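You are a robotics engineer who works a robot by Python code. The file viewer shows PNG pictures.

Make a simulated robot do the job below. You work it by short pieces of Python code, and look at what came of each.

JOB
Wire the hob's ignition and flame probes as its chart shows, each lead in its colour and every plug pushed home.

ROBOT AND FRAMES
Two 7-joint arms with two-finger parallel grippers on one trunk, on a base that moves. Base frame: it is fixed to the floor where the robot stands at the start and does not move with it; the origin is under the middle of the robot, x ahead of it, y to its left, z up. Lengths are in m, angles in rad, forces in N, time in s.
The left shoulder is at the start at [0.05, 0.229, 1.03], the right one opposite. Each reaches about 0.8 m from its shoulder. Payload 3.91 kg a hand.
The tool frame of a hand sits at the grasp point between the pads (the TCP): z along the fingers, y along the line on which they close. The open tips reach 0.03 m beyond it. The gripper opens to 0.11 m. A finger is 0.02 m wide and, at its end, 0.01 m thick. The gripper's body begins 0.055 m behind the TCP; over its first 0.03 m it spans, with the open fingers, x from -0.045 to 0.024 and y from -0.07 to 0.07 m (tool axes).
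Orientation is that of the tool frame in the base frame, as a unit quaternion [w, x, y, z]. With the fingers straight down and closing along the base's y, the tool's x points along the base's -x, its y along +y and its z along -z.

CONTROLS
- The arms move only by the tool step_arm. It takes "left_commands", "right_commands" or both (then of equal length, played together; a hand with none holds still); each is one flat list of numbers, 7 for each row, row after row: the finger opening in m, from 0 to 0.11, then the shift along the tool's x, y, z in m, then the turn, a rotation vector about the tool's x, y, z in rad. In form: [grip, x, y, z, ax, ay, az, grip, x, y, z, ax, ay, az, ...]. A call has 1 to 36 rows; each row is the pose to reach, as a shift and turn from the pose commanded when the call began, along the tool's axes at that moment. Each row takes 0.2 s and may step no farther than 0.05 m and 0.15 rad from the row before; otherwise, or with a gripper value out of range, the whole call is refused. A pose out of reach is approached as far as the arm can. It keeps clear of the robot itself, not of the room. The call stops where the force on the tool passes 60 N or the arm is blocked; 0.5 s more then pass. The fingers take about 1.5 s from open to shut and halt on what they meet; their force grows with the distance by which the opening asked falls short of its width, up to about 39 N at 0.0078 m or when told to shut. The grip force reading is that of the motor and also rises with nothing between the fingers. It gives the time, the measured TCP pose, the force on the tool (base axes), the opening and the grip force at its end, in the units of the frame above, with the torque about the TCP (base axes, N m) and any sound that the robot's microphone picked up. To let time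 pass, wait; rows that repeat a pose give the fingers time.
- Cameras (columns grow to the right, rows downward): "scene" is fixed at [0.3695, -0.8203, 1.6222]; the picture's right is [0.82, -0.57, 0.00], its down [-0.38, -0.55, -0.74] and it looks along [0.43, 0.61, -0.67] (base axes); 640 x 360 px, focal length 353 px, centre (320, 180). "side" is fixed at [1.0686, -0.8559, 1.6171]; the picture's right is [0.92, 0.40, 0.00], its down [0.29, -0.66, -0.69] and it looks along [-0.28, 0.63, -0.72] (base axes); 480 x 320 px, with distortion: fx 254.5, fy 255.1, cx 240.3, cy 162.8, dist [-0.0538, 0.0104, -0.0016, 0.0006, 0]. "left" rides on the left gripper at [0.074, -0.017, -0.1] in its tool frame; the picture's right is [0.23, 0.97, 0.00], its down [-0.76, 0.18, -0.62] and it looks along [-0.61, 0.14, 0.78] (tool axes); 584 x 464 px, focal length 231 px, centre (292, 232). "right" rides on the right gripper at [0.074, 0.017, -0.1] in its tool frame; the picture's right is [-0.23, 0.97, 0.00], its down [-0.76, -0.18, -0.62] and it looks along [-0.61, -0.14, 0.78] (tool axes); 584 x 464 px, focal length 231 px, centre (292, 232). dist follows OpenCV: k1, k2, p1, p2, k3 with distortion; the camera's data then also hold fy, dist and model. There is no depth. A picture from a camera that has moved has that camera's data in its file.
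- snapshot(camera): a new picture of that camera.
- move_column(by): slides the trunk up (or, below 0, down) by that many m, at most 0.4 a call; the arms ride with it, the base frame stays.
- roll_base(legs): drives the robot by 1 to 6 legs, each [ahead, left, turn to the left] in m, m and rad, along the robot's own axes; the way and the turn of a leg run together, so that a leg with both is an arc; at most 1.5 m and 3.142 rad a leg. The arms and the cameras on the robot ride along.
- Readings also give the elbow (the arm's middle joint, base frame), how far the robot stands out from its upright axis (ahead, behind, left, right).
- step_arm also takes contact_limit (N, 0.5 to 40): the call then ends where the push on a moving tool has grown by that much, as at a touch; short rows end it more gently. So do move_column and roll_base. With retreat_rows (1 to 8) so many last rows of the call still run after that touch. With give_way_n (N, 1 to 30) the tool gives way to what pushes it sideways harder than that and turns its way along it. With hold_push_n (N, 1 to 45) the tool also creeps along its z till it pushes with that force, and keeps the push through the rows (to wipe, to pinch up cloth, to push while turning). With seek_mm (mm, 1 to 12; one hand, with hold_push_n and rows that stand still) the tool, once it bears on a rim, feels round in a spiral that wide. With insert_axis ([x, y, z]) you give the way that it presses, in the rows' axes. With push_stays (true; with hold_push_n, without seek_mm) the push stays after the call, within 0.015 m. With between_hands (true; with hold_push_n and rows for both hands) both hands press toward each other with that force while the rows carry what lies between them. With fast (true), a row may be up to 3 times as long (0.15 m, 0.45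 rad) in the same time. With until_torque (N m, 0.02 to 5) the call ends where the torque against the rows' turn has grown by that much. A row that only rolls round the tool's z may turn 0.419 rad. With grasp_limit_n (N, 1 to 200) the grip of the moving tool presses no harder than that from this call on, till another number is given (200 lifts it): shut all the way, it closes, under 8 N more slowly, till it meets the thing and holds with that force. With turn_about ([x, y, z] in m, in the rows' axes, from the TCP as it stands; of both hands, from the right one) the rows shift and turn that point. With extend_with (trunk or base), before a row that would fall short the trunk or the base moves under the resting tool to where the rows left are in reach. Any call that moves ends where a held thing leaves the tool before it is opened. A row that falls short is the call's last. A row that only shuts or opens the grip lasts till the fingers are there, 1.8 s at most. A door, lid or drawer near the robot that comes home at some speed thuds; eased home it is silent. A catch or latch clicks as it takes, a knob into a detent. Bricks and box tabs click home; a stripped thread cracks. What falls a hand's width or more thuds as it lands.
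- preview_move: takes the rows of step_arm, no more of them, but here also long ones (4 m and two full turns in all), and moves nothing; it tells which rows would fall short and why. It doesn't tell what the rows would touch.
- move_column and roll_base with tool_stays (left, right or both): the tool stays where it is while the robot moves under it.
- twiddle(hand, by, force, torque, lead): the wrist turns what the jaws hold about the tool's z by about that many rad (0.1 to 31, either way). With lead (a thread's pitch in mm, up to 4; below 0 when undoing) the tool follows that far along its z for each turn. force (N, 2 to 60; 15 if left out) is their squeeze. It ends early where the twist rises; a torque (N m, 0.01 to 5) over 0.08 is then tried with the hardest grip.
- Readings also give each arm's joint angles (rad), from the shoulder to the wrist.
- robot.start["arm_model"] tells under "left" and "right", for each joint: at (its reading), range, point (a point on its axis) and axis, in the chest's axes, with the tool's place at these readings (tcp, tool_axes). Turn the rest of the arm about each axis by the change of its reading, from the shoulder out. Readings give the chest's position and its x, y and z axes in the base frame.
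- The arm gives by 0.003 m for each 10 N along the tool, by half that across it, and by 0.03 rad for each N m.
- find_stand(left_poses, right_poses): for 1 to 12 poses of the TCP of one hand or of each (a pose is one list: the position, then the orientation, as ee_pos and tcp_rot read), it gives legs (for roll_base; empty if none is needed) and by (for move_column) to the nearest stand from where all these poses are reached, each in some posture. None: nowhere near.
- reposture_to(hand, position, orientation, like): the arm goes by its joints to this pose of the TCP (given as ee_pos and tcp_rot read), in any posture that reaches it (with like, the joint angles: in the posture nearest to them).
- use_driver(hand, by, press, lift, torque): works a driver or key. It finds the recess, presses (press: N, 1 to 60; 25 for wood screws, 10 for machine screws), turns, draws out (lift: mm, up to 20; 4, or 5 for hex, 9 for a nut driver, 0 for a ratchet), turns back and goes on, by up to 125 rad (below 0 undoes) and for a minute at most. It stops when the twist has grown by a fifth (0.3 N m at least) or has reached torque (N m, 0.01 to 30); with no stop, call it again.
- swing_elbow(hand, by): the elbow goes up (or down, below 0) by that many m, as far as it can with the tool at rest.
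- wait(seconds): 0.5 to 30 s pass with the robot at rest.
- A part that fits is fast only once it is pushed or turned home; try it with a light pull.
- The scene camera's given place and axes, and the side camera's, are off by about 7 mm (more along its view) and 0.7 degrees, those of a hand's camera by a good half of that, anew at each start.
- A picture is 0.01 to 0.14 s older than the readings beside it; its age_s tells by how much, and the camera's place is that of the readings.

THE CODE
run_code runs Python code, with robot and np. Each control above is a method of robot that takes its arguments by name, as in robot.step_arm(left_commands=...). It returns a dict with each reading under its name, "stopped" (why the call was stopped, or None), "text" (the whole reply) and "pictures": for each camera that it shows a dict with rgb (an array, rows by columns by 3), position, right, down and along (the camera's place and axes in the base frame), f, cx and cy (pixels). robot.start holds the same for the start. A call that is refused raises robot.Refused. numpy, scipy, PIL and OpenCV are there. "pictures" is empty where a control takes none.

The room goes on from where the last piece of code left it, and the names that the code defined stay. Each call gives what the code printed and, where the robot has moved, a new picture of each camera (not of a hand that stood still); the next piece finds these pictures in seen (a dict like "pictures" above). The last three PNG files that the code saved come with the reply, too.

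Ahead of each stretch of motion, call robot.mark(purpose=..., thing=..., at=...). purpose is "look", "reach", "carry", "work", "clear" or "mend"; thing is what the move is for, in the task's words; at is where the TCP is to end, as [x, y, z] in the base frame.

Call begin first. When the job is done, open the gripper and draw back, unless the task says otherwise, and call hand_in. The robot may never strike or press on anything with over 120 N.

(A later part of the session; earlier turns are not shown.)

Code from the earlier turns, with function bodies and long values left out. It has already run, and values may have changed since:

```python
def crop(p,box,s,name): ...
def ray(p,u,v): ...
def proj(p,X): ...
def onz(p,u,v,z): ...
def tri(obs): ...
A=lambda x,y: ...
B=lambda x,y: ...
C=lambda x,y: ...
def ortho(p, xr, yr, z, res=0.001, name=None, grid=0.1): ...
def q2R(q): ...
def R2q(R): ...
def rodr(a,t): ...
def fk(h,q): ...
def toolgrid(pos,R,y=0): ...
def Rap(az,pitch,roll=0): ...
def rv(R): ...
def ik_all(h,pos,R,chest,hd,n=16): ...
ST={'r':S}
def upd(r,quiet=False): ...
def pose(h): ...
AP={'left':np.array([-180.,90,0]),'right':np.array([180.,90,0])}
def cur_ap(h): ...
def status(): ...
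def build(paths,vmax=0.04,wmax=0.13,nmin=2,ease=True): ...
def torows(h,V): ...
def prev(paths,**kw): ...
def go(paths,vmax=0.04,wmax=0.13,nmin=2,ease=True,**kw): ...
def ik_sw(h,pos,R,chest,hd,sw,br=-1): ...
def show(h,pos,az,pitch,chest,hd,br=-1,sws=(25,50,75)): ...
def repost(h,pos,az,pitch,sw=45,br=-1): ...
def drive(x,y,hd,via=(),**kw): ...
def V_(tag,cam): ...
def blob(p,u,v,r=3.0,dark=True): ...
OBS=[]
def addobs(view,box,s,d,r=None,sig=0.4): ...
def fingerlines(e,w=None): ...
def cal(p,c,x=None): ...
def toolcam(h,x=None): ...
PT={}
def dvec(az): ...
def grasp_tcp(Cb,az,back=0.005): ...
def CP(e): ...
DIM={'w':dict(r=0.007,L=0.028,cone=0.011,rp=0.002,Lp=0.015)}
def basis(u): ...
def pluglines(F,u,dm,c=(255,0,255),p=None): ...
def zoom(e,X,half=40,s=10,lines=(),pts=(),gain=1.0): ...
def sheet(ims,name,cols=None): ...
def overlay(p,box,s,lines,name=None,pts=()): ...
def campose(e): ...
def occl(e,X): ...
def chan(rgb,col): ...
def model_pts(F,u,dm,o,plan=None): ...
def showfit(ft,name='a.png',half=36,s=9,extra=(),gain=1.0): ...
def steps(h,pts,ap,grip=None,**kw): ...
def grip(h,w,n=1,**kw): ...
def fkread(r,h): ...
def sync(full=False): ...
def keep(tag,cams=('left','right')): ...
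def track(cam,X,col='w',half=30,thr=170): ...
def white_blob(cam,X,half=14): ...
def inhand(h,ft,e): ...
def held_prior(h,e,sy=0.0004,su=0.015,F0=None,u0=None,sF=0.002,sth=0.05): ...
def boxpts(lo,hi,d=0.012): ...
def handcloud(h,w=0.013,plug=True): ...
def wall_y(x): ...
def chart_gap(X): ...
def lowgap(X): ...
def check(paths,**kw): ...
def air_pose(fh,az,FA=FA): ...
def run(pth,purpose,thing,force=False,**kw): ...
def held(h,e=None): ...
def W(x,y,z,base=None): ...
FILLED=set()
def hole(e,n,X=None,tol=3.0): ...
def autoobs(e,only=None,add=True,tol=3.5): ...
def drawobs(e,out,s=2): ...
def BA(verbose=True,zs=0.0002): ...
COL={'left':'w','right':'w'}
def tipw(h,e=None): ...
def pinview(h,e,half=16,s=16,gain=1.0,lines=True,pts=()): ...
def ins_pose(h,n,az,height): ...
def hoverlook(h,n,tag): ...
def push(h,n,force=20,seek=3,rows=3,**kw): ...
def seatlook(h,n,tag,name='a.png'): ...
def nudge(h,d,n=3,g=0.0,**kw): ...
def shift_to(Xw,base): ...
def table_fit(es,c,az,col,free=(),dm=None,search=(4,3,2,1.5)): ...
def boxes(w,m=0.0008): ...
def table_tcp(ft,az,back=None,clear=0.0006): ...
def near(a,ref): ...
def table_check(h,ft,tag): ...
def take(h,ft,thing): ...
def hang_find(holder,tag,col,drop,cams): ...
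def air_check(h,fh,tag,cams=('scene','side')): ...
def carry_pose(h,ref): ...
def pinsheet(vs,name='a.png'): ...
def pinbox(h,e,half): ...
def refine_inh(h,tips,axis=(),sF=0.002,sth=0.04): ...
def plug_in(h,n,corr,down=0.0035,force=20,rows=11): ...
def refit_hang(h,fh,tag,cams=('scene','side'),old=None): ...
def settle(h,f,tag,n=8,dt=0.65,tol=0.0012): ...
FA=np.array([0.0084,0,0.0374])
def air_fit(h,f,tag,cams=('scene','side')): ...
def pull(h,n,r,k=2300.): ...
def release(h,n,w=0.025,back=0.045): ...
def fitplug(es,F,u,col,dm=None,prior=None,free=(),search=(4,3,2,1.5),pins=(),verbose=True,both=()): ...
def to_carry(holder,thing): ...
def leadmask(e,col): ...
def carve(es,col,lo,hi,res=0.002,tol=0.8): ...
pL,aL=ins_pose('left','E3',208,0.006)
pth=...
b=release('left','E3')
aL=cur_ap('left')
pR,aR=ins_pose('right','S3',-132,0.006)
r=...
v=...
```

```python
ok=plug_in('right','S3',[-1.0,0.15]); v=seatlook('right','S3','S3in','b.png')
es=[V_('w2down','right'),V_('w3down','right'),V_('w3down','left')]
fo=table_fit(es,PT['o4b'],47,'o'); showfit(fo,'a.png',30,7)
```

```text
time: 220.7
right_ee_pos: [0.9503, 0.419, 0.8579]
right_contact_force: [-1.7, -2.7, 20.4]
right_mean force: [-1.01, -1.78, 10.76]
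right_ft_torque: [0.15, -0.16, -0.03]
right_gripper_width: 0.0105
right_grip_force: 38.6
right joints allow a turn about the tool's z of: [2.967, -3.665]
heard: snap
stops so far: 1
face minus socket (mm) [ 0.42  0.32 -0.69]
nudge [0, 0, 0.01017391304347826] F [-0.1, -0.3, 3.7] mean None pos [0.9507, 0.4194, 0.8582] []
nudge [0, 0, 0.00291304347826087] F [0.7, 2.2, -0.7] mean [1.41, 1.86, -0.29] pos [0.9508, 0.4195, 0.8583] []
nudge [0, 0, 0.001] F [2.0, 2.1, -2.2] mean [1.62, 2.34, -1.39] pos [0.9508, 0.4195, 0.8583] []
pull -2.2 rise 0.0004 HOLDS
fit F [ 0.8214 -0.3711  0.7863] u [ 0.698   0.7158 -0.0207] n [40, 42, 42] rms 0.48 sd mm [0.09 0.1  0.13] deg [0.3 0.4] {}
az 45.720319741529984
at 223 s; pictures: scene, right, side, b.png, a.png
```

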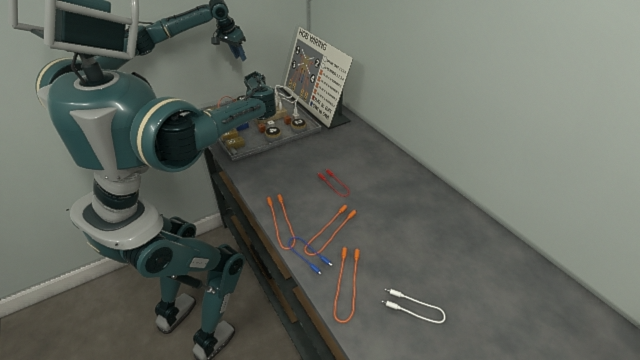

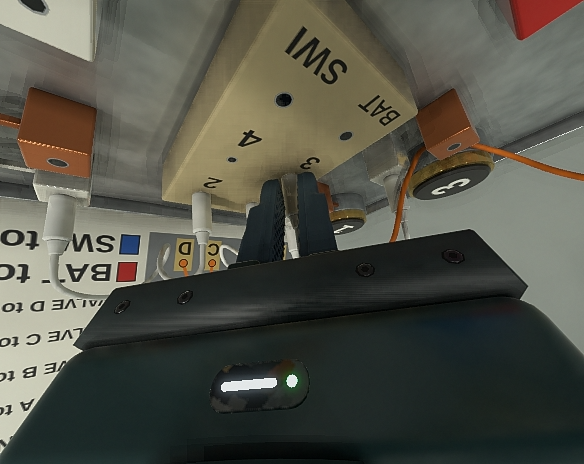

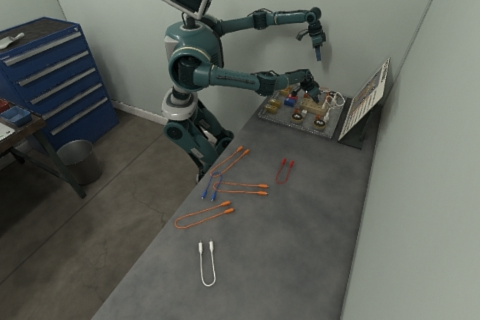

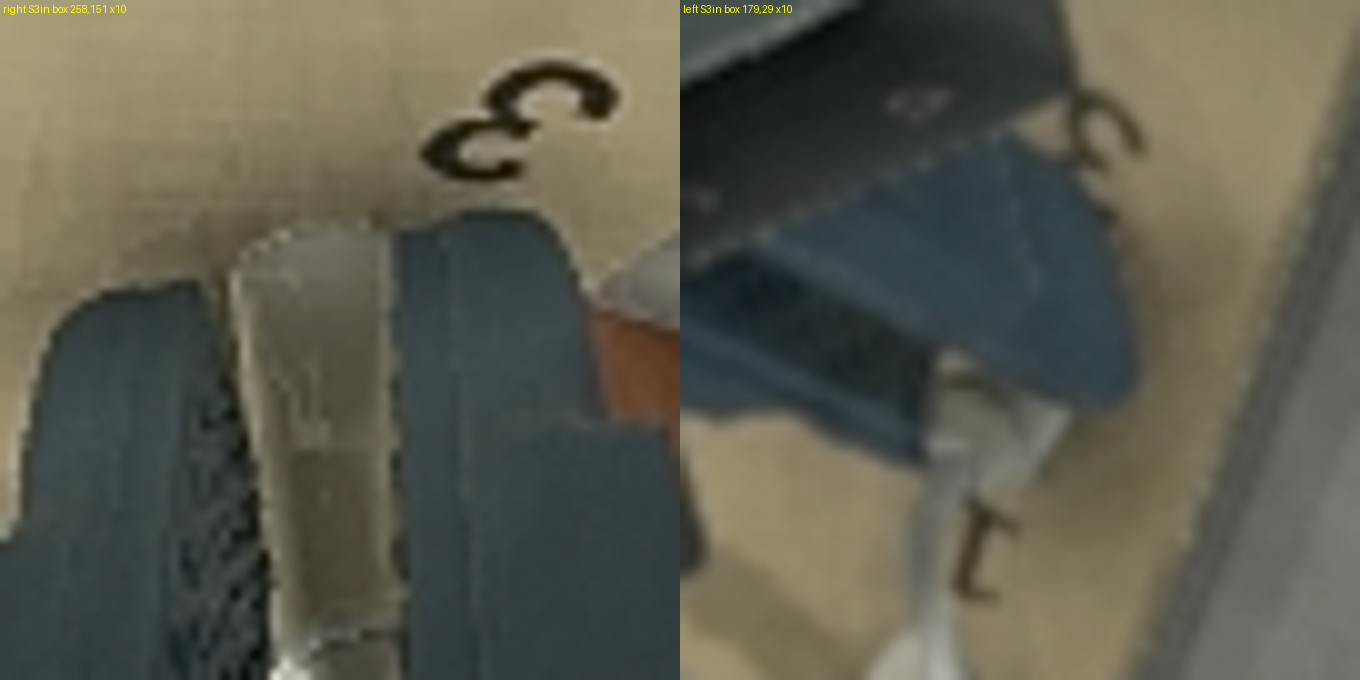

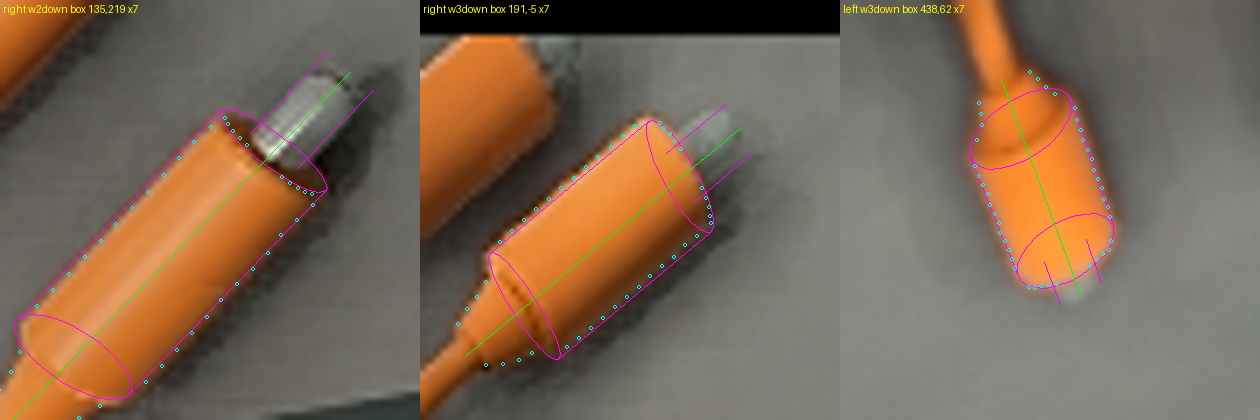

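```python
FILLED.add('S3'); BA(False)
def shift_ap(az,base): return az-base[2]+np.degrees(ST['r']['robot x, y, heading'][2])
b=release('right','S3'); aR=cur_ap('right'); az=fo['az']; tgt=table_tcp(fo,az,back=0.0185,clear=0.001)
base=(0.32,-0.52,38); pre=tgt+[0,0,0.17]-0.0*dvec(az); now=shift_to(pre,base); print(pre,now,shift_ap(az,base))
show('right',list(np.round(tgt,3)),az,35,[base[0],base[1],1.13],base[2])
r=run({'right':[(b,aR,0.025),([0.875,0.27,1.0],(-100,100),0.027),(now,(shift_ap(az,base),35),0.027)]},'reach','the second orange lead')
if r:
    v=keep('W3done',('left','right','scene','side')); crop(v['scene']['p'],(180,45,340,165),6,'b.png')
    robot.mark(purpose='reach',thing='the second orange lead',at=list(map(float,pre)))
    r=drive(*base); status()
    az=near(az,AP['right'][0])
    pth={'right':[(tgt+[0,0,0.04],(az,35),0.027),(tgt+[0,0,0.008],(az,35),0.027),(tgt,(az,35),0.027)]}
    r=run(pth,'reach','the second orange lead',vmax=0.035)
    if r: v,f2=table_check('right',fo,'o4down')
```

```text
opened 0.0249 [0.3, -0.3, -1.3]
[ 0.7969 -0.3963  0.9767] [0.8429 0.1345 0.9767] 30.008377972119007
right [np.float64(0.797), np.float64(-0.396), np.float64(0.807)] 45.720319741529984 35 L=0.328 sw 25 err 0.000 [-0.12  0.38 -0.28  2.14  0.03 -0.98 -2.77] [ 0.56 -0.77  0.84]
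right [np.float64(0.797), np.float64(-0.396), np.float64(0.807)] 45.720319741529984 35 L=0.328 sw 50 err 0.000 [ 0.07  0.72 -0.61  2.14 -0.04 -0.98 -2.3 ] [ 0.65 -0.8   0.89]
right [np.float64(0.797), np.float64(-0.396), np.float64(0.807)] 45.720319741529984 35 L=0.328 sw 75 err 0.000 [ 0.51  0.97 -1.16  2.14 -0.09 -1.01 -1.84] [ 0.73 -0.8   0.97]
min hand-hand 0.085 (row 0) wall 0.100 chart 0.191 low 0.013 | plug span max 0.412 end 0.412
29 rows: every row is in reach
  off target right [0.0022 0.0008 0.0025] 0.006
left [0.9049 0.5194 1.0583] ap [197.  108.3   0.1] w 0.0301 gf 0.1 F [-0.3, -0.6, -0.4] q [ 1.67  0.31 -1.36  0.96  1.34 -1.55  0.54] elb [0.56  0.558 1.166]
right [0.8451 0.1353 0.9792] ap [30.2 35.  -0.3] w 0.0268 gf 0.1 F [-0.1, 0.5, -0.1] q [ 1.92  1.04 -2.14  2.43  0.45 -1.12 -1.51] elb [ 0.738 -0.226  1.18 ]
t 229.8 base [0.3504, 0.1446, 0.389] chest [0.3552, 0.1431, 1.1334] out [0.678, 0.295, 0.373, 0.554]
drove [[-0.361, -0.561, 0.274]] -> [0.3251, -0.5169, 0.664] in 5.4 s
left [ 0.7511 -0.0039  1.0582] ap [212.7 108.2  -0. ] w 0.0301 gf 0.0 F [-0.2, 0.4, 0.7] q [ 1.67  0.31 -1.36  0.96  1.34 -1.55  0.54] elb [ 0.411 -0.062  1.167]
right [ 0.7984 -0.3907  0.9806] ap [45.7 35.3 -0.2] w 0.0268 gf 0.1 F [-0.1, 0.6, -0.1] q [ 1.92  1.04 -2.14  2.43  0.45 -1.12 -1.51] elb [ 0.796 -0.769  1.181]
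t 235.2 base [0.3251, -0.5169, 0.664] chest [0.3248, -0.5167, 1.1313] out [0.678, 0.295, 0.374, 0.553]
min hand-hand 0.292 (row 0) wall 0.637 chart 9.000 low 0.000 | plug span max 0.485 end 0.485
7 rows: every row is in reach
left [ 0.751  -0.0058  1.0602] ap [212.7 108.2  -0. ] w 0.0301 gf 0.0 F [-0.4, 0.0, -0.5] q [ 1.68  0.31 -1.36  0.96  1.35 -1.55  0.54] elb [ 0.411 -0.063  1.167]
right [ 0.797  -0.3971  0.8053] ap [45.6 35.2 -0.3] w 0.0268 gf 0.1 F [1.1, -0.3, 0.5] q [ 1.37  0.92 -2.19  2.15 -0.14 -1.09 -1.23] elb [ 0.804 -0.73   1.078]
t 237.1 base [0.3251, -0.5171, 0.664] chest [0.324, -0.5162, 1.1298] out [0.678, 0.295, 0.373, 0.534]
fit F [ 0.8211 -0.372   0.7859] u [0.697  0.7171 0.0033] n [42] rms 0.18 sd mm [0.28 0.41 0.8 ] deg [0.3 0.6] {}
az 45.81611265249785
right in hand F [ 3.7301  0.596  39.4001] u [ 0.5792 -0.0032  0.8152] theta 35.4 tip [ 9.8114  0.5627 47.9598]
s 34.4 t -19.5 corner z 0.7800990844644351
at 237 s; pictures: scene, right, left, side, b.png, a.png
```

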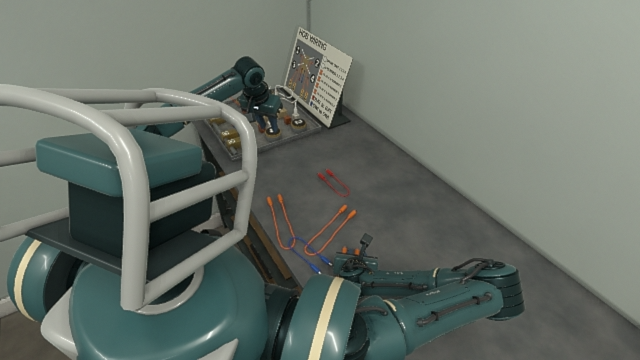

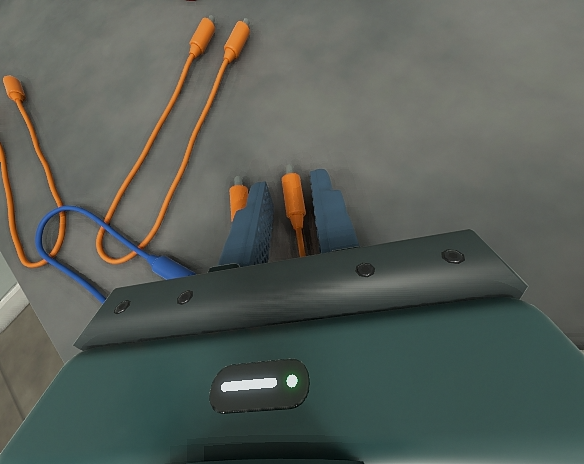

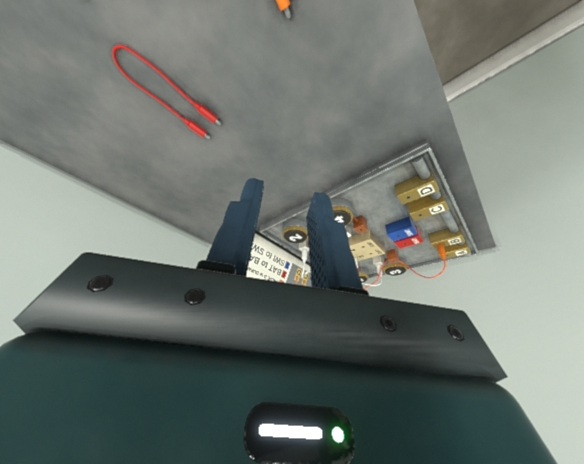

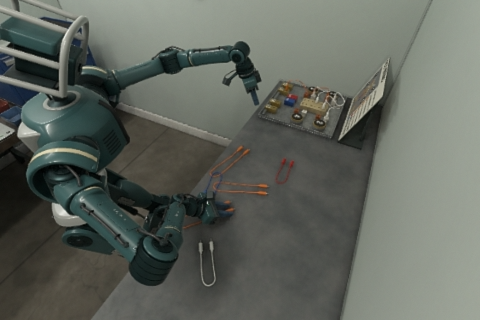

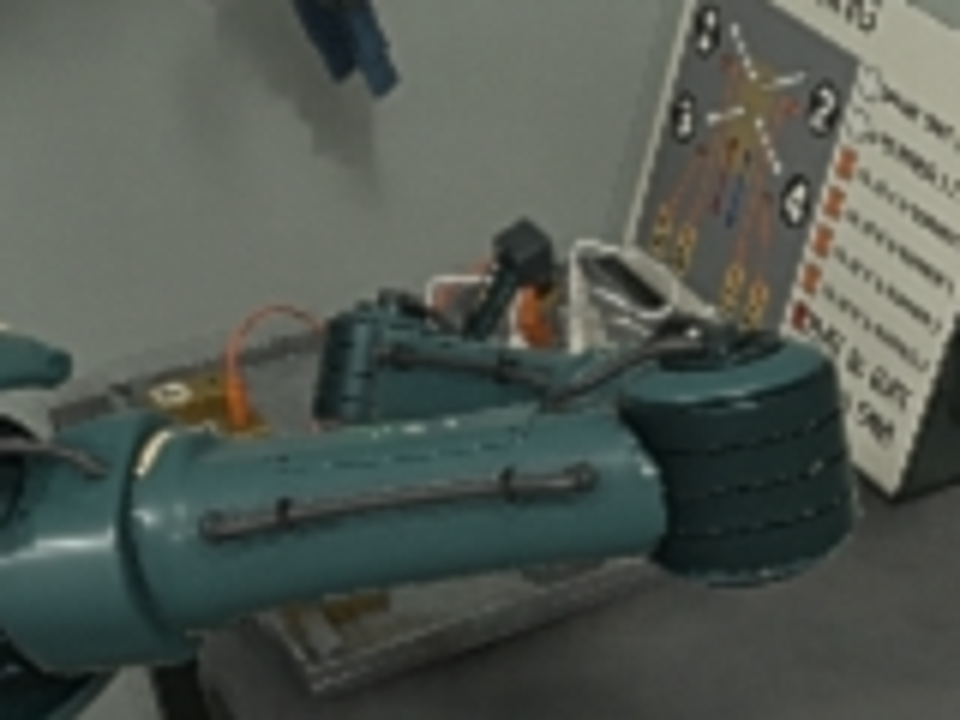

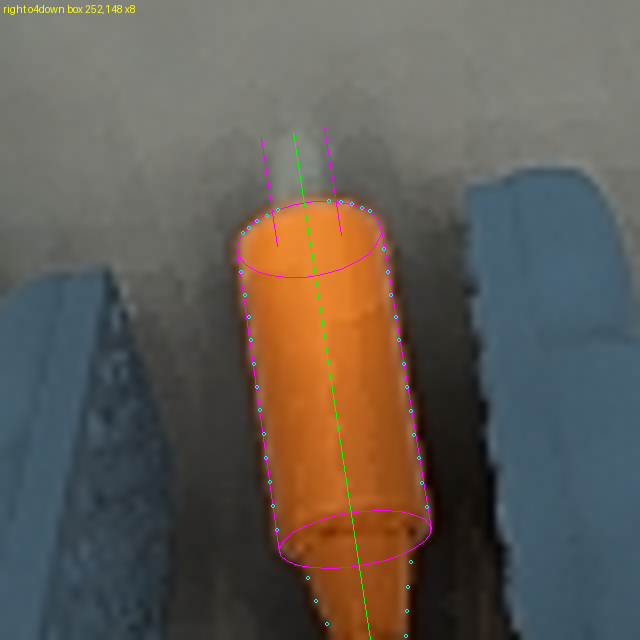

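```python
take('right',f2,'the second orange lead'); p0=pose('right')[0]
def nominal_hang(drop,back=0.017):
    p,R=pose('right'); return dict(F=p-back*dvec(cur_ap('right')[0])-[0,0,drop],u=np.array([0,0,-1.]),col=COL['right'],dm=DIM[COL['right']])
r=run({'right':[(p0+[0,0,0.05],(az,35),0),([0.82,-0.385,1.1],(36,20),0),([0.845,-0.365,1.33],(28,2),0)]},'carry','the second orange lead',vmax=0.032)
if r:
    sync(); f0=nominal_hang(0.432); azL=185; tg,pt=air_pose(f0,azL,FA)
    r=run({'left':[([0.72,-0.22,1.0],(195,120),0.034),(tg+0.075*dvec(azL)+[0,0,0.008],(azL,pt),0.036)]},'reach',"the second orange lead's other plug",vmax=0.03)
    upd(robot.wait(seconds=2.0)); v,fh=hang_find('right','o4hang','o',0.418,('left','scene','side'))
```

```text
grip 0.0109 39.0 [-0.1, -0.3, 0.8] INH (array([0.0037, 0.    , 0.0394]), array([0.5792, 0.    , 0.8152]))
min hand-hand 0.256 (row 17) wall 0.638 chart 9.000 low 0.009 | plug span max 0.480 end 0.455
19 rows: every row is in reach
  off target right [0.0048 0.002  0.0001] 0.006
left [ 0.7511 -0.0057  1.0603] ap [212.7 108.2  -0. ] w 0.0301 gf 0.1 F [0.3, -0.5, -0.5] q [ 1.67  0.31 -1.36  0.96  1.34 -1.55  0.54] elb [ 0.411 -0.063  1.164]
right [ 0.8498 -0.363   1.3301] ap [27.8  2.3  0.1] w 0.0104 gf 38.8 F [-0.4, 0.1, -0.3] q [ 2.29  0.84 -1.65  2.08  0.7  -1.46 -1.74] elb [ 0.77  -0.729  1.278]
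t 242.1 base [0.325, -0.517, 0.664] chest [0.3248, -0.5169, 1.1327] out [0.678, 0.295, 0.373, 0.506]
min hand-hand 0.131 (row 13) wall 0.647 chart 9.000 low 0.130 | plug span max 0.449 end 0.382
16 rows: every row is in reach
left [ 0.7451 -0.379   0.9411] ap [185.3 125.1  -0. ] w 0.0361 gf 0.0 F [0.6, 0.3, 0.1] q [ 1.42 -0.01 -1.56  1.74  0.86 -1.37  1.22] elb [ 0.477 -0.136  1.091]
right [ 0.8495 -0.3633  1.3301] ap [28.   2.3  0.1] w 0.0104 gf 38.9 F [0.1, -0.3, 0.3] q [ 2.29  0.84 -1.66  2.08  0.7  -1.46 -1.73] elb [ 0.771 -0.734  1.28 ]
t 246.6 base [0.325, -0.517, 0.664] chest [0.3254, -0.5163, 1.1351] out [0.539, 0.295, 0.295, 0.507]
coarse [ 0.8286 -0.3778  0.9161] rel [0.024 0.009 0.004] 150.01872634887695
fit F [ 0.8292 -0.3763  0.8972] u [-0.0032  0.0483 -0.9988] n [41, 42, 42] rms 0.35 sd mm [0.41 0.17 0.17] deg [0.6 1.3] {}
at 249 s; pictures: scene, right, left, side, a.png
```

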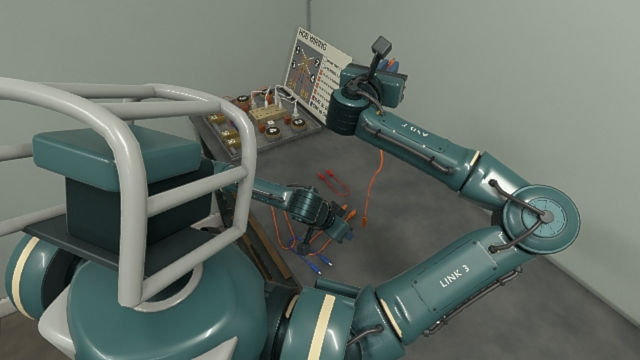

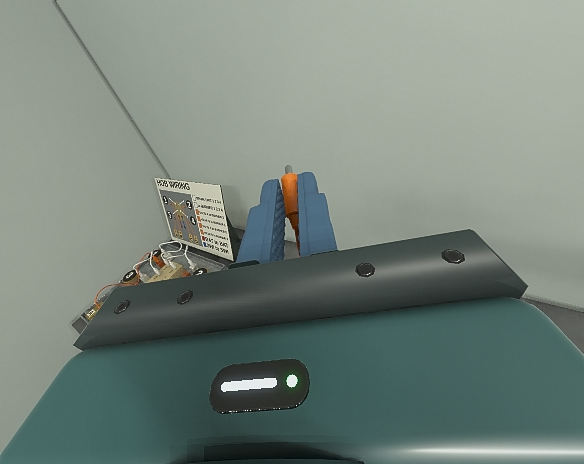

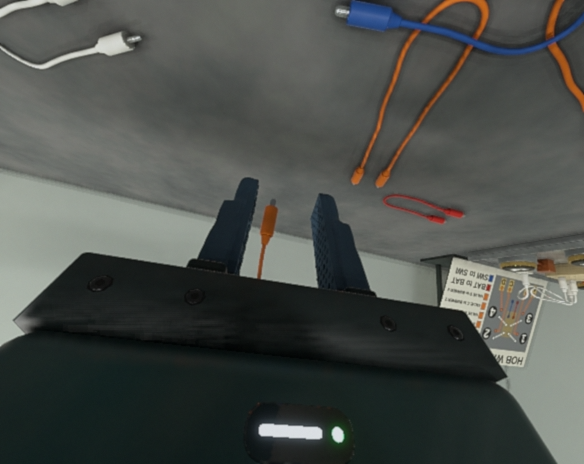

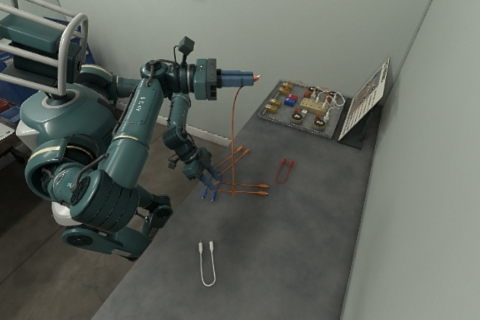

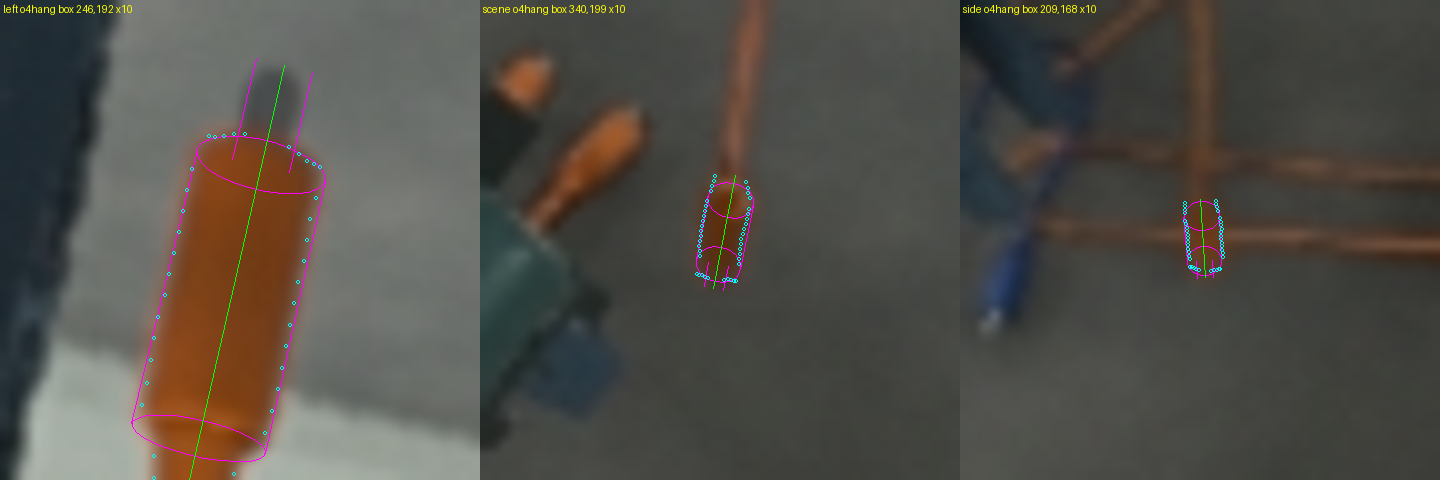

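```python
v,fh3=settle('left',fh,'o4near',dt=0.6)
tg,pt=air_pose(fh3,azL,FA)
r=run({'left':[(tg+0.025*dvec(azL),(azL,pt),0.034),(tg,(azL,pt),0.032)]},'reach',"the second orange lead's other plug",vmax=0.02)
if r: v,fa=air_fit('left',fh3,'o4air')
```

```text
249.3 [ 0.8298 -0.3762  0.8972] [ 0.0341  0.0535 -0.998 ] step 0.5
min hand-hand 0.135 (row 0) wall 1.003 chart 9.000 low 0.121 | plug span max 0.383 end 0.379
6 rows: every row is in reach
left [ 0.8149 -0.379   0.9321] ap [184.7 126.9   0.1] w 0.0324 gf 0.0 F [0.4, 0.0, 0.1] q [ 1.4  -0.13 -1.56  1.43  0.84 -1.23  1.07] elb [ 0.494 -0.166  1.084]
right [ 0.8495 -0.3632  1.3302] ap [28.2  2.4  0.1] w 0.0104 gf 39.0 F [0.2, -0.1, 0.0] q [ 2.29  0.84 -1.66  2.08  0.7  -1.46 -1.73] elb [ 0.771 -0.734  1.28 ]
t 250.9 base [0.325, -0.517, 0.664] chest [0.3254, -0.5163, 1.1351] out [0.539, 0.295, 0.295, 0.507]
fit F [ 0.8299 -0.3771  0.8978] u [ 0.0378  0.0338 -0.9987] n [42] rms 0.15 sd mm [0.1 0.1 0.1] deg [0.2 0.2] {'r': np.float64(0.00563), 'c0': np.float64(0.0041), 'c1': np.float64(0.00164)}
left in hand F [ 8.2904  0.5767 36.3539] u [0.5678 0.0333 0.8225] theta 34.6 tip [14.2525  0.9264 44.9899]
moved [ 0.2 -0.9  0.6]
at 251 s; pictures: scene, left, side, a.png
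```

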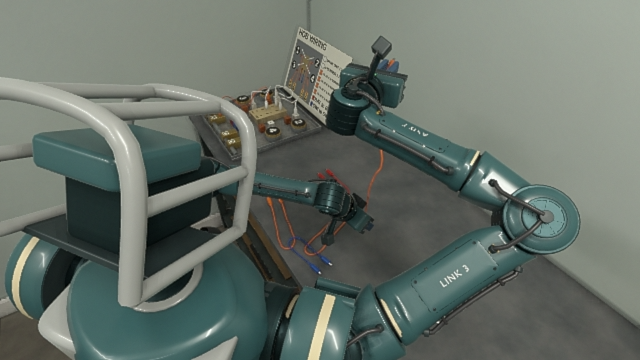

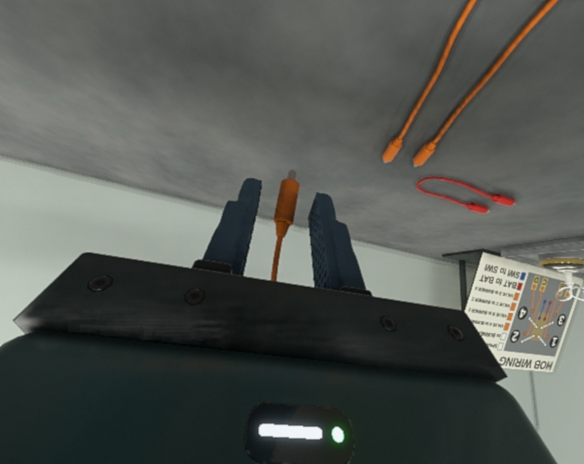

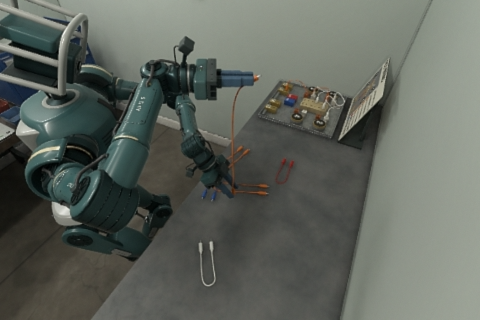

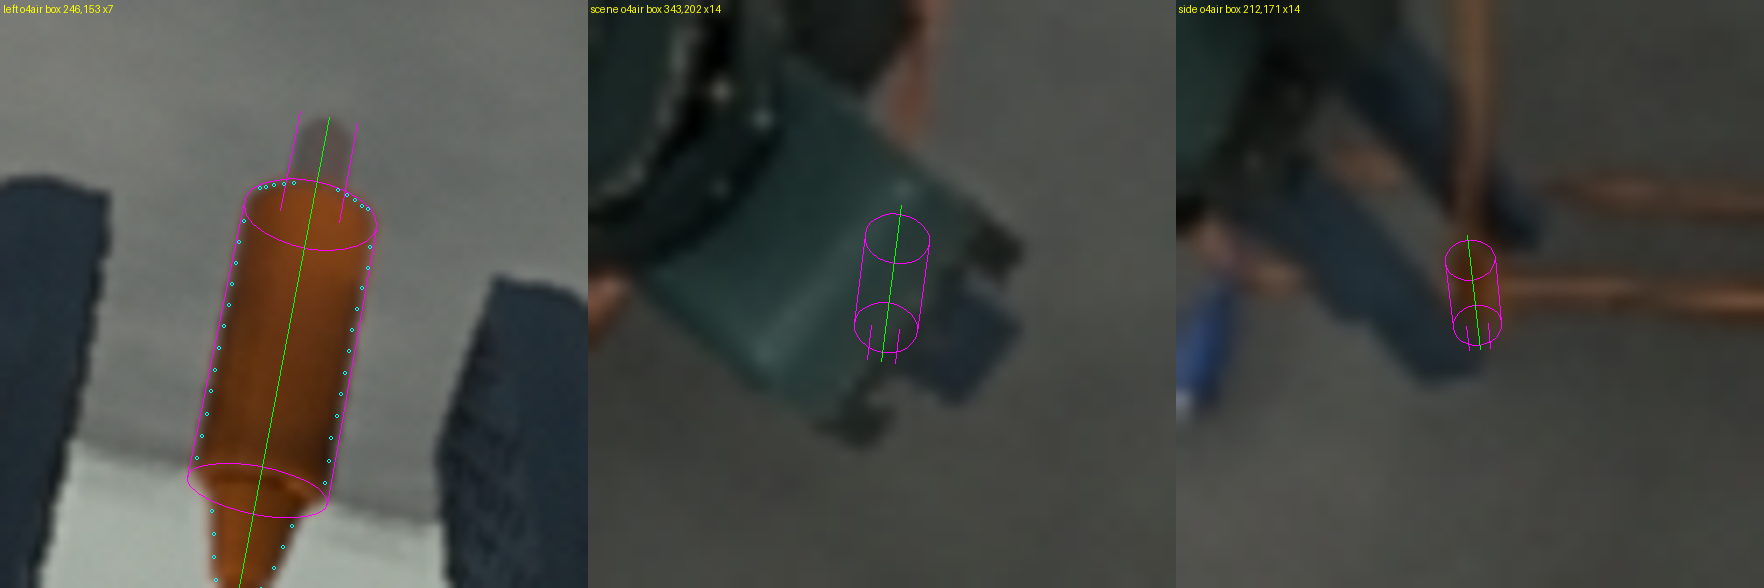

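```python
take('left',fa,"the second orange lead's other plug")
CARRY={'left':((0.63,-0.01,1.04),165),'right':((0.61,-0.225,1.075),-148)}
def carry_long():
    pl,pr=pose('left')[0],pose('right')[0]; al,ar=cur_ap('left'),cur_ap('right')
    cl=carry_pose('left',al[0]); cr=carry_pose('right',ar[0]-130); hd=np.degrees(ST['r']['robot x, y, heading'][2])
    return {'left':[(pl+0.4*(cl[0]-pl),(al[0]+0.4*(cl[1][0]-al[0]),126),0),(pl+0.8*(cl[0]-pl),(al[0]+0.8*(cl[1][0]-al[0]),125),0),(*cl,0)],
            'right':[(pr+0.4*(cr[0]-pr)+0.05*dvec(hd-90),(ar[0]+0.38*(cr[1][0]-ar[0]),48),0),(pr+0.8*(cr[0]-pr)+0.025*dvec(hd-90),(ar[0]+0.8*(cr[1][0]-ar[0]),102),0),(*cr,0)]}
r=run(carry_long(),'carry','the second orange lead')
if r:
    VC=keep('o4carry',('left','right','scene','side')); HOB=(0.23,0.16,38)
    robot.mark(purpose='carry',thing='the second orange lead',at=list(map(float,W(*CARRY['left'][0],HOB))))
    r=drive(*HOB); status()
    v=keep('o4board',('left','right','scene','side'))
    for c in('left','right'): autoobs(v[c])
    pinsheet([VC,v])
```

```text
grip 0.0108 38.8 [1.3, -0.3, 0.2] INH (array([0.0083, 0.    , 0.0364]), array([0.5681, 0.    , 0.8229]))
min hand-hand 0.124 (row 26) wall 0.769 chart 9.000 low 0.105 | plug span max 0.374 end 0.204
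27 rows: every row is in reach
  off target left [-0.0029  0.0003  0.0011] 0.003
left [ 0.8245 -0.1363  1.0411] ap [203.1 124.7  -0.1] w 0.0108 gf 38.9 F [0.5, 0.3, 0.0] q [ 1.59  0.17 -1.38  1.22  1.09 -1.32  0.79] elb [ 0.444 -0.09   1.142]
right [ 0.9424 -0.3179  1.0755] ap [-109.8  125.3   -0.1] w 0.0104 gf 38.8 F [-0.3, -0.4, -0.4] q [ 1.97  0.82 -1.87  1.47  1.8  -0.98  0.07] elb [ 0.803 -0.704  1.218]
t 257.6 base [0.3251, -0.5171, 0.664] chest [0.3249, -0.5167, 1.1334] out [0.657, 0.295, 0.33, 0.511]
drove [[0.342, 0.592, -0.001]] -> [0.2244, 0.1631, 0.678] in 5.7 s
left [0.7247 0.5458 1.0411] ap [203.6 124.7  -0.1] w 0.0108 gf 38.8 F [-0.2, 0.5, -0.3] q [ 1.59  0.17 -1.38  1.22  1.09 -1.32  0.79] elb [0.343 0.59  1.142]
right [0.843  0.3644 1.0752] ap [-109.3  125.2   -0.2] w 0.0104 gf 39.4 F [0.0, 0.1, -0.8] q [ 1.97  0.82 -1.87  1.47  1.8  -0.99  0.07] elb [ 0.704 -0.017  1.215]
t 263.3 base [0.2244, 0.1631, 0.678] chest [0.2266, 0.1612, 1.1338] out [0.657, 0.295, 0.329, 0.51]
left o4board {'T2': ([0.7, 0.7], 47), 'T3': ([0.6, 0.8], 48), 'S4': ([0.7, 0.7], 57), 'SB': ([0.6, 0.8], 84), 'SS': ([0.6, 0.7], 88), 'BAT': ([0.4, 0.8], 68), 'A': ([0.3, 0.9], 67)}
right o4board {'T2': ([-0.7, -0.8], 95), 'T3': ([-0.7, -0.6], 73), 'S4': ([-0.7, -0.7], 125), 'SB': ([-0.6, -0.7], 130), 'SS': ([-0.7, -0.7], 133), 'BAT': ([-0.6, -0.6], 77), 'A': ([-2.1, 0.1], 63)}
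at 263 s; pictures: scene, right, left, side, a.png
```

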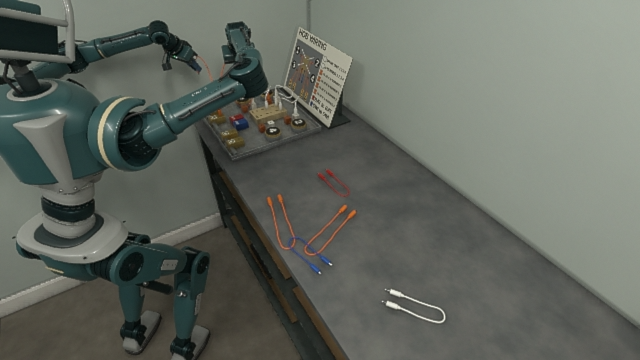

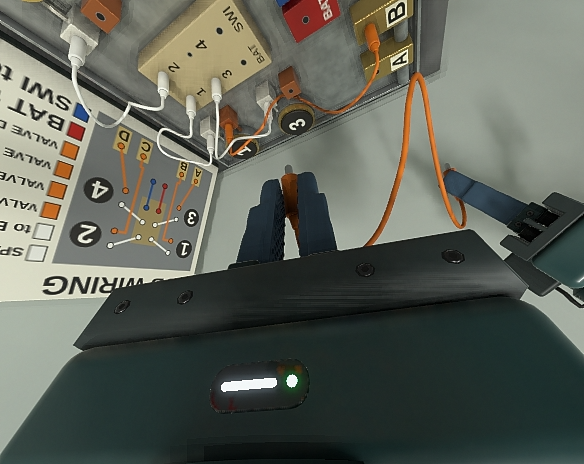

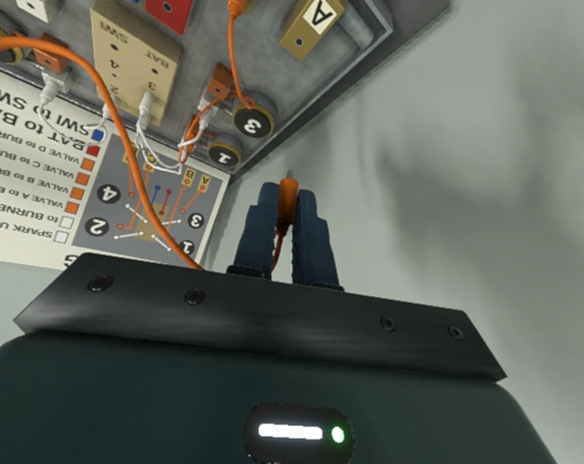

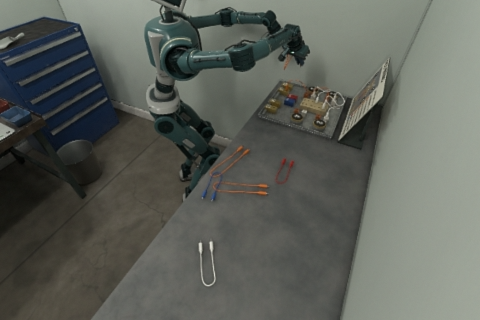

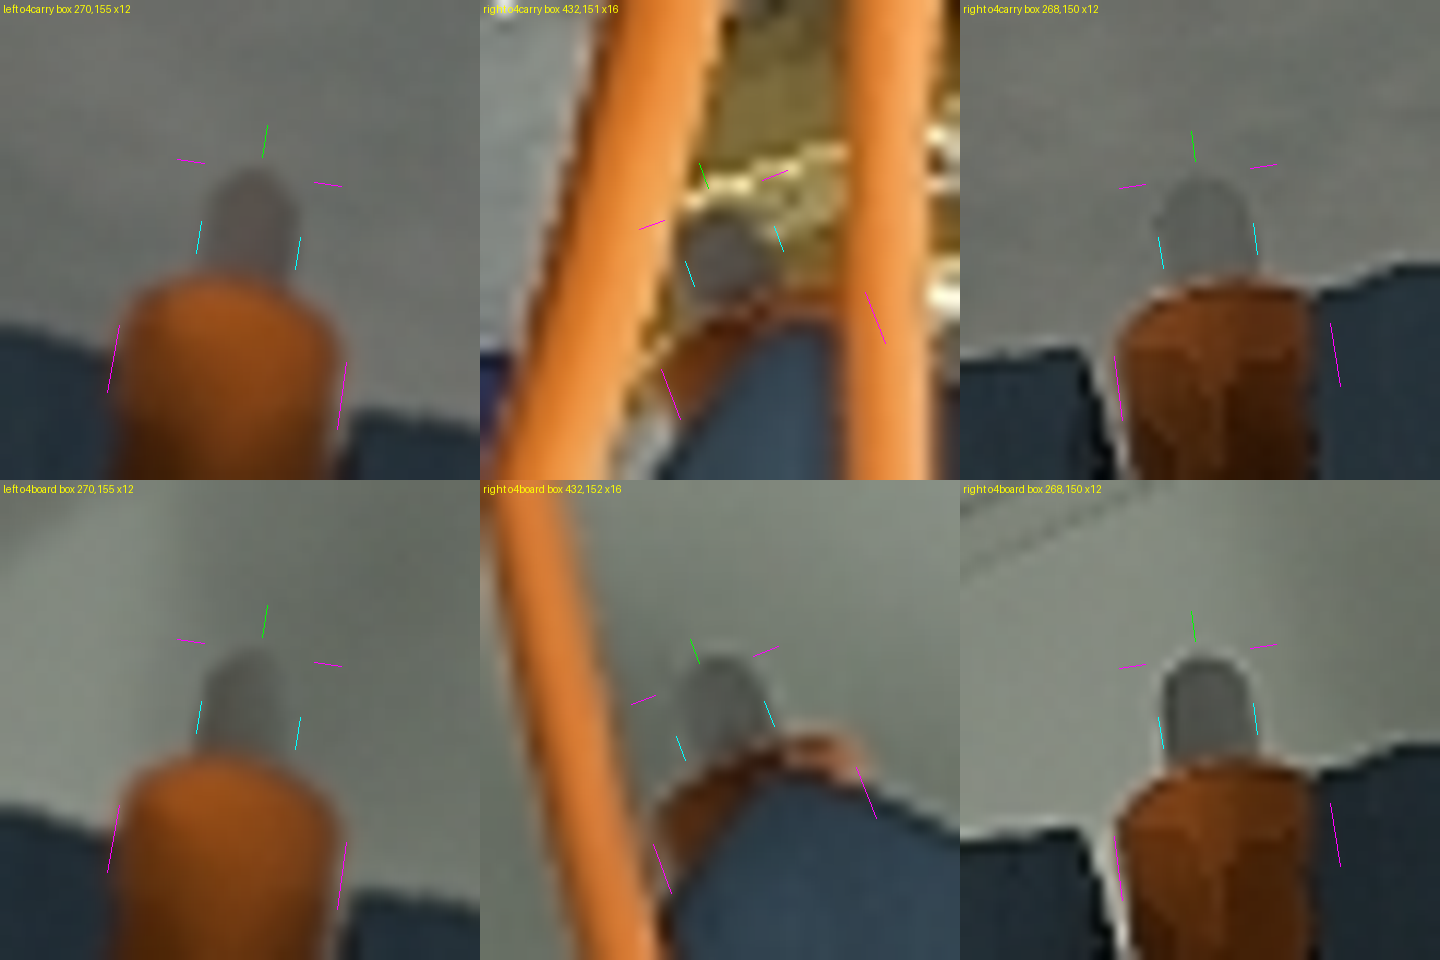

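```python
OBS[:]=[o for o in OBS if not(o[0] is v['right'] and o[1]=='A')]
pL,aL=ins_pose('left','A',200,0.006); print(pL,aL)
pth={'left':[(pL+[-0.005,-0.002,0.06],aL,0),(pL,aL,0)],'right':[([0.85,0.385,1.07],(-111,125),0),([0.855,0.40,1.06],(-112,125),0)]}
r=run(pth,'carry',"the second orange lead to valve A",vmax=0.025)
if r: v=hoverlook('left','A','Ahover')
```

```text
[0.7616 0.5544 0.8755] (200, np.float64(124.62029874715543))
min hand-hand 0.118 (row 3) wall 0.080 chart 0.361 low 0.001 | plug span max 0.248 end 0.248
9 rows: every row is in reach
left [0.7616 0.5532 0.8734] ap [200.1 124.8   0.3] w 0.0108 gf 38.7 F [-0.1, 0.0, -0.5] q [ 1.32  0.04 -1.47  0.9   0.96 -0.98  0.66] elb [0.364 0.552 1.062]
right [0.8545 0.4003 1.0595] ap [-111.7  125.1   -0.1] w 0.0104 gf 39.3 F [-0.4, 0.3, 0.0] q [ 1.91  0.7  -1.86  1.34  1.78 -0.95  0.1 ] elb [0.71  0.017 1.212]
t 265.6 base [0.2244, 0.1632, 0.678] chest [0.2253, 0.1606, 1.136] out [0.691, 0.295, 0.295, 0.483]
left Ahover {'T3': ([-1.3, -0.8], 24), 'SB': ([-1.6, -0.5], 45), 'SS': ([-1.4, -0.2], 44), 'BAT': ([-0.9, -0.5], 42), 'A': ([-0.6, -1.2], 49)}
   left tip minus hole (mm) [ 0.6  -0.33  4.47]
right Ahover {'T3': ([-1.3, 0.0], 79), 'S4': ([-1.2, -0.1], 124), 'SB': ([-1.3, -0.1], 128)}
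  model: tip minus hole [ 0.   -1.53  4.47] axis [ 0.0034 -0.003  -1.    ]
at 266 s; pictures: scene, right, left, side, a.png
```

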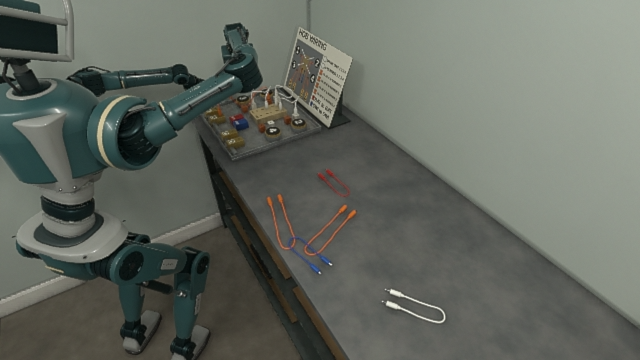

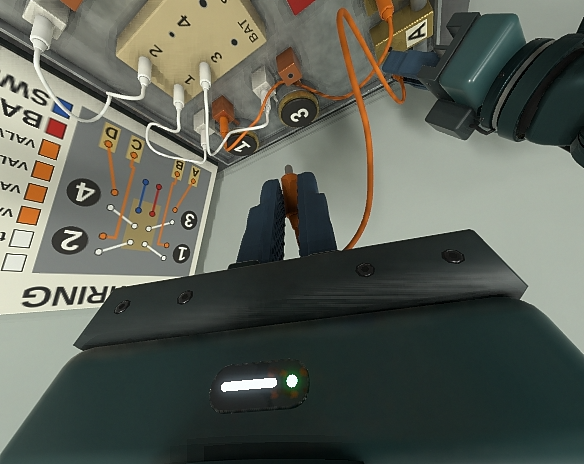

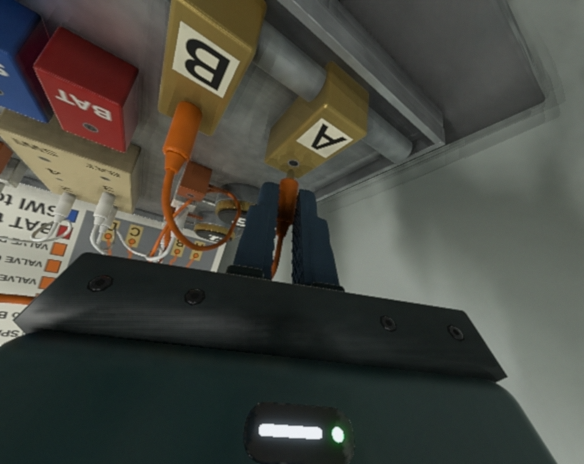

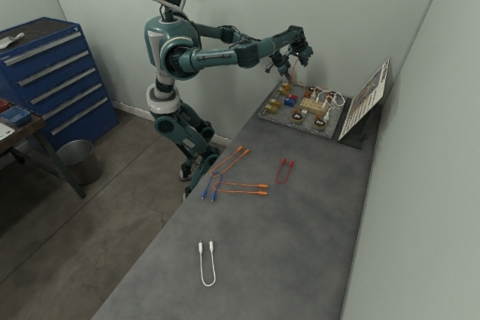

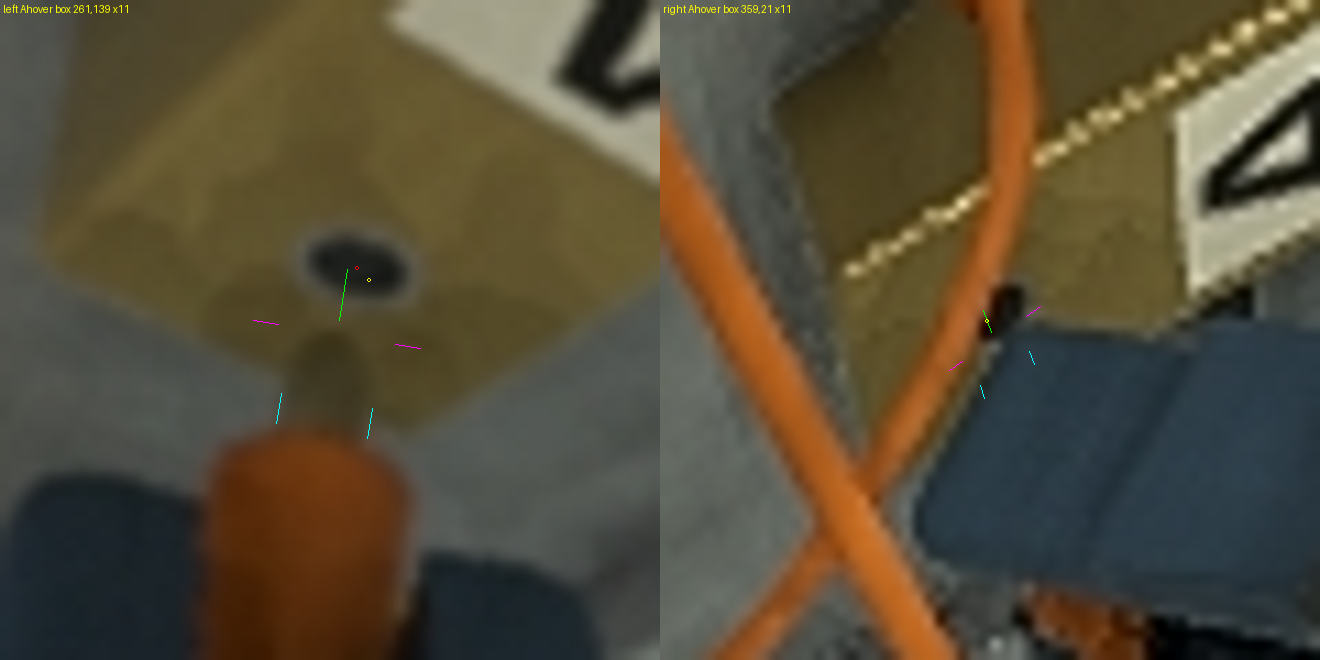

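```python
ok=plug_in('left','A',[-0.4,0.65],down=0.002); v=seatlook('left','A','Ain','b.png')
if ok:
    FILLED.add('A'); b=release('left','A'); aL=cur_ap('left'); pR,aR=ins_pose('right','T3',-122,0.007); print(pR)
    pth={'right':[(None,None,0),([0.86,0.42,1.07],(-113,125),0),([0.86,0.52,1.04],(-116,125),0),([0.86,0.54,0.965],(-120,125),0),(pR+[-0.003,-0.003,0.045],aR,0),(pR,aR,0)],
         'left':[(b,(aL[0],122),0.025),([0.70,0.50,0.99],(200,115),0.027),([0.65,0.38,1.03],(200,112),0.03),([0.63,0.35,1.04],(200,112),0.03),(None,None,0.03),(None,None,0.03)]}
    r=run(pth,'carry',"the second orange lead to burner 3's flame probe",vmax=0.028)
    if r: v=hoverlook('right','T3','T3hover')
```

```text
time: 268.5
left_ee_pos: [0.7614, 0.5535, 0.8592]
left_contact_force: [-6.2, 1.3, 20.9]
left_mean force: [-4.15, 0.55, 12.68]
left_ft_torque: [0.13, 0.02, 0.0]
left_gripper_width: 0.0108
left_grip_force: 39.2
left joints allow a turn about the tool's z of: [3.665, -2.793]
heard: snap
stops so far: 1
face minus socket (mm) [-0.3  -0.28  0.43]
nudge [0, 0, 0.010391304347826086] F [-2.8, -1.2, 3.2] mean None pos [0.7619, 0.5538, 0.8594] []
nudge [0, 0, 0.0026956521739130435] F [0.5, 0.0, 0.0] mean [-0.04, 0.14, -0.16] pos [0.7619, 0.5538, 0.8594] []
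nudge [0, 0, 0.0013043478260869566] F [-0.4, 0.1, -3.9] mean [0.4, -0.19, -3.48] pos [0.7612, 0.5545, 0.8591] []
pull -3.9 rise -0.0001 HOLDS
opened 0.0249 [0.5, 0.1, 1.1]
[0.8797 0.4933 0.8761]
min hand-hand 0.070 (row 10) wall 0.081 chart 0.270 low 0.002 | plug span max 0.328 end 0.328
20 rows: every row is in reach
left [0.6299 0.3514 1.0379] ap [199.9 112.5  -0.2] w 0.0295 gf 0.0 F [0.2, 0.4, 1.1] q [ 1.59  0.01 -1.33  1.63  1.22 -1.69  1.23] elb [0.376 0.554 1.144]
right [0.879  0.4929 0.8747] ap [-122.1  125.2    0.2] w 0.0104 gf 39.1 F [-0.4, -0.1, -0.6] q [ 1.54  0.29 -1.97  0.82  1.69 -0.66  0.23] elb [0.689 0.146 1.116]
t 275.8 base [0.2244, 0.1632, 0.678] chest [0.2258, 0.1602, 1.1321] out [0.747, 0.295, 0.295, 0.372]
right T3hover {'T3': ([-0.7, -0.9], 80), 'S4': ([-0.8, -0.7], 120), 'SB': ([-0.7, -0.8], 134), 'SS': ([-0.7, -0.7], 133)}
   right tip minus hole (mm) [0.4  0.56 5.73]
left T3hover {'E4': ([1.2, 0.4], 42), 'T2': ([0.8, 0.7], 17), 'T3': ([0.4, 1.2], 18), 'T4': ([0.9, 0.4], 32), 'BAT': ([0.5, 0.4], 27), 'C': ([1.1, 0.2], 47), 'D': ([0.9, 0.4], 62)}
   left tip minus hole (mm) [-0.7  -1.54  5.73]
  model: tip minus hole [-0.3  -0.34  5.73] axis [ 0.0003 -0.0047 -1.    ]
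at 276 s; pictures: scene, right, left, side, b.png, a.png
```

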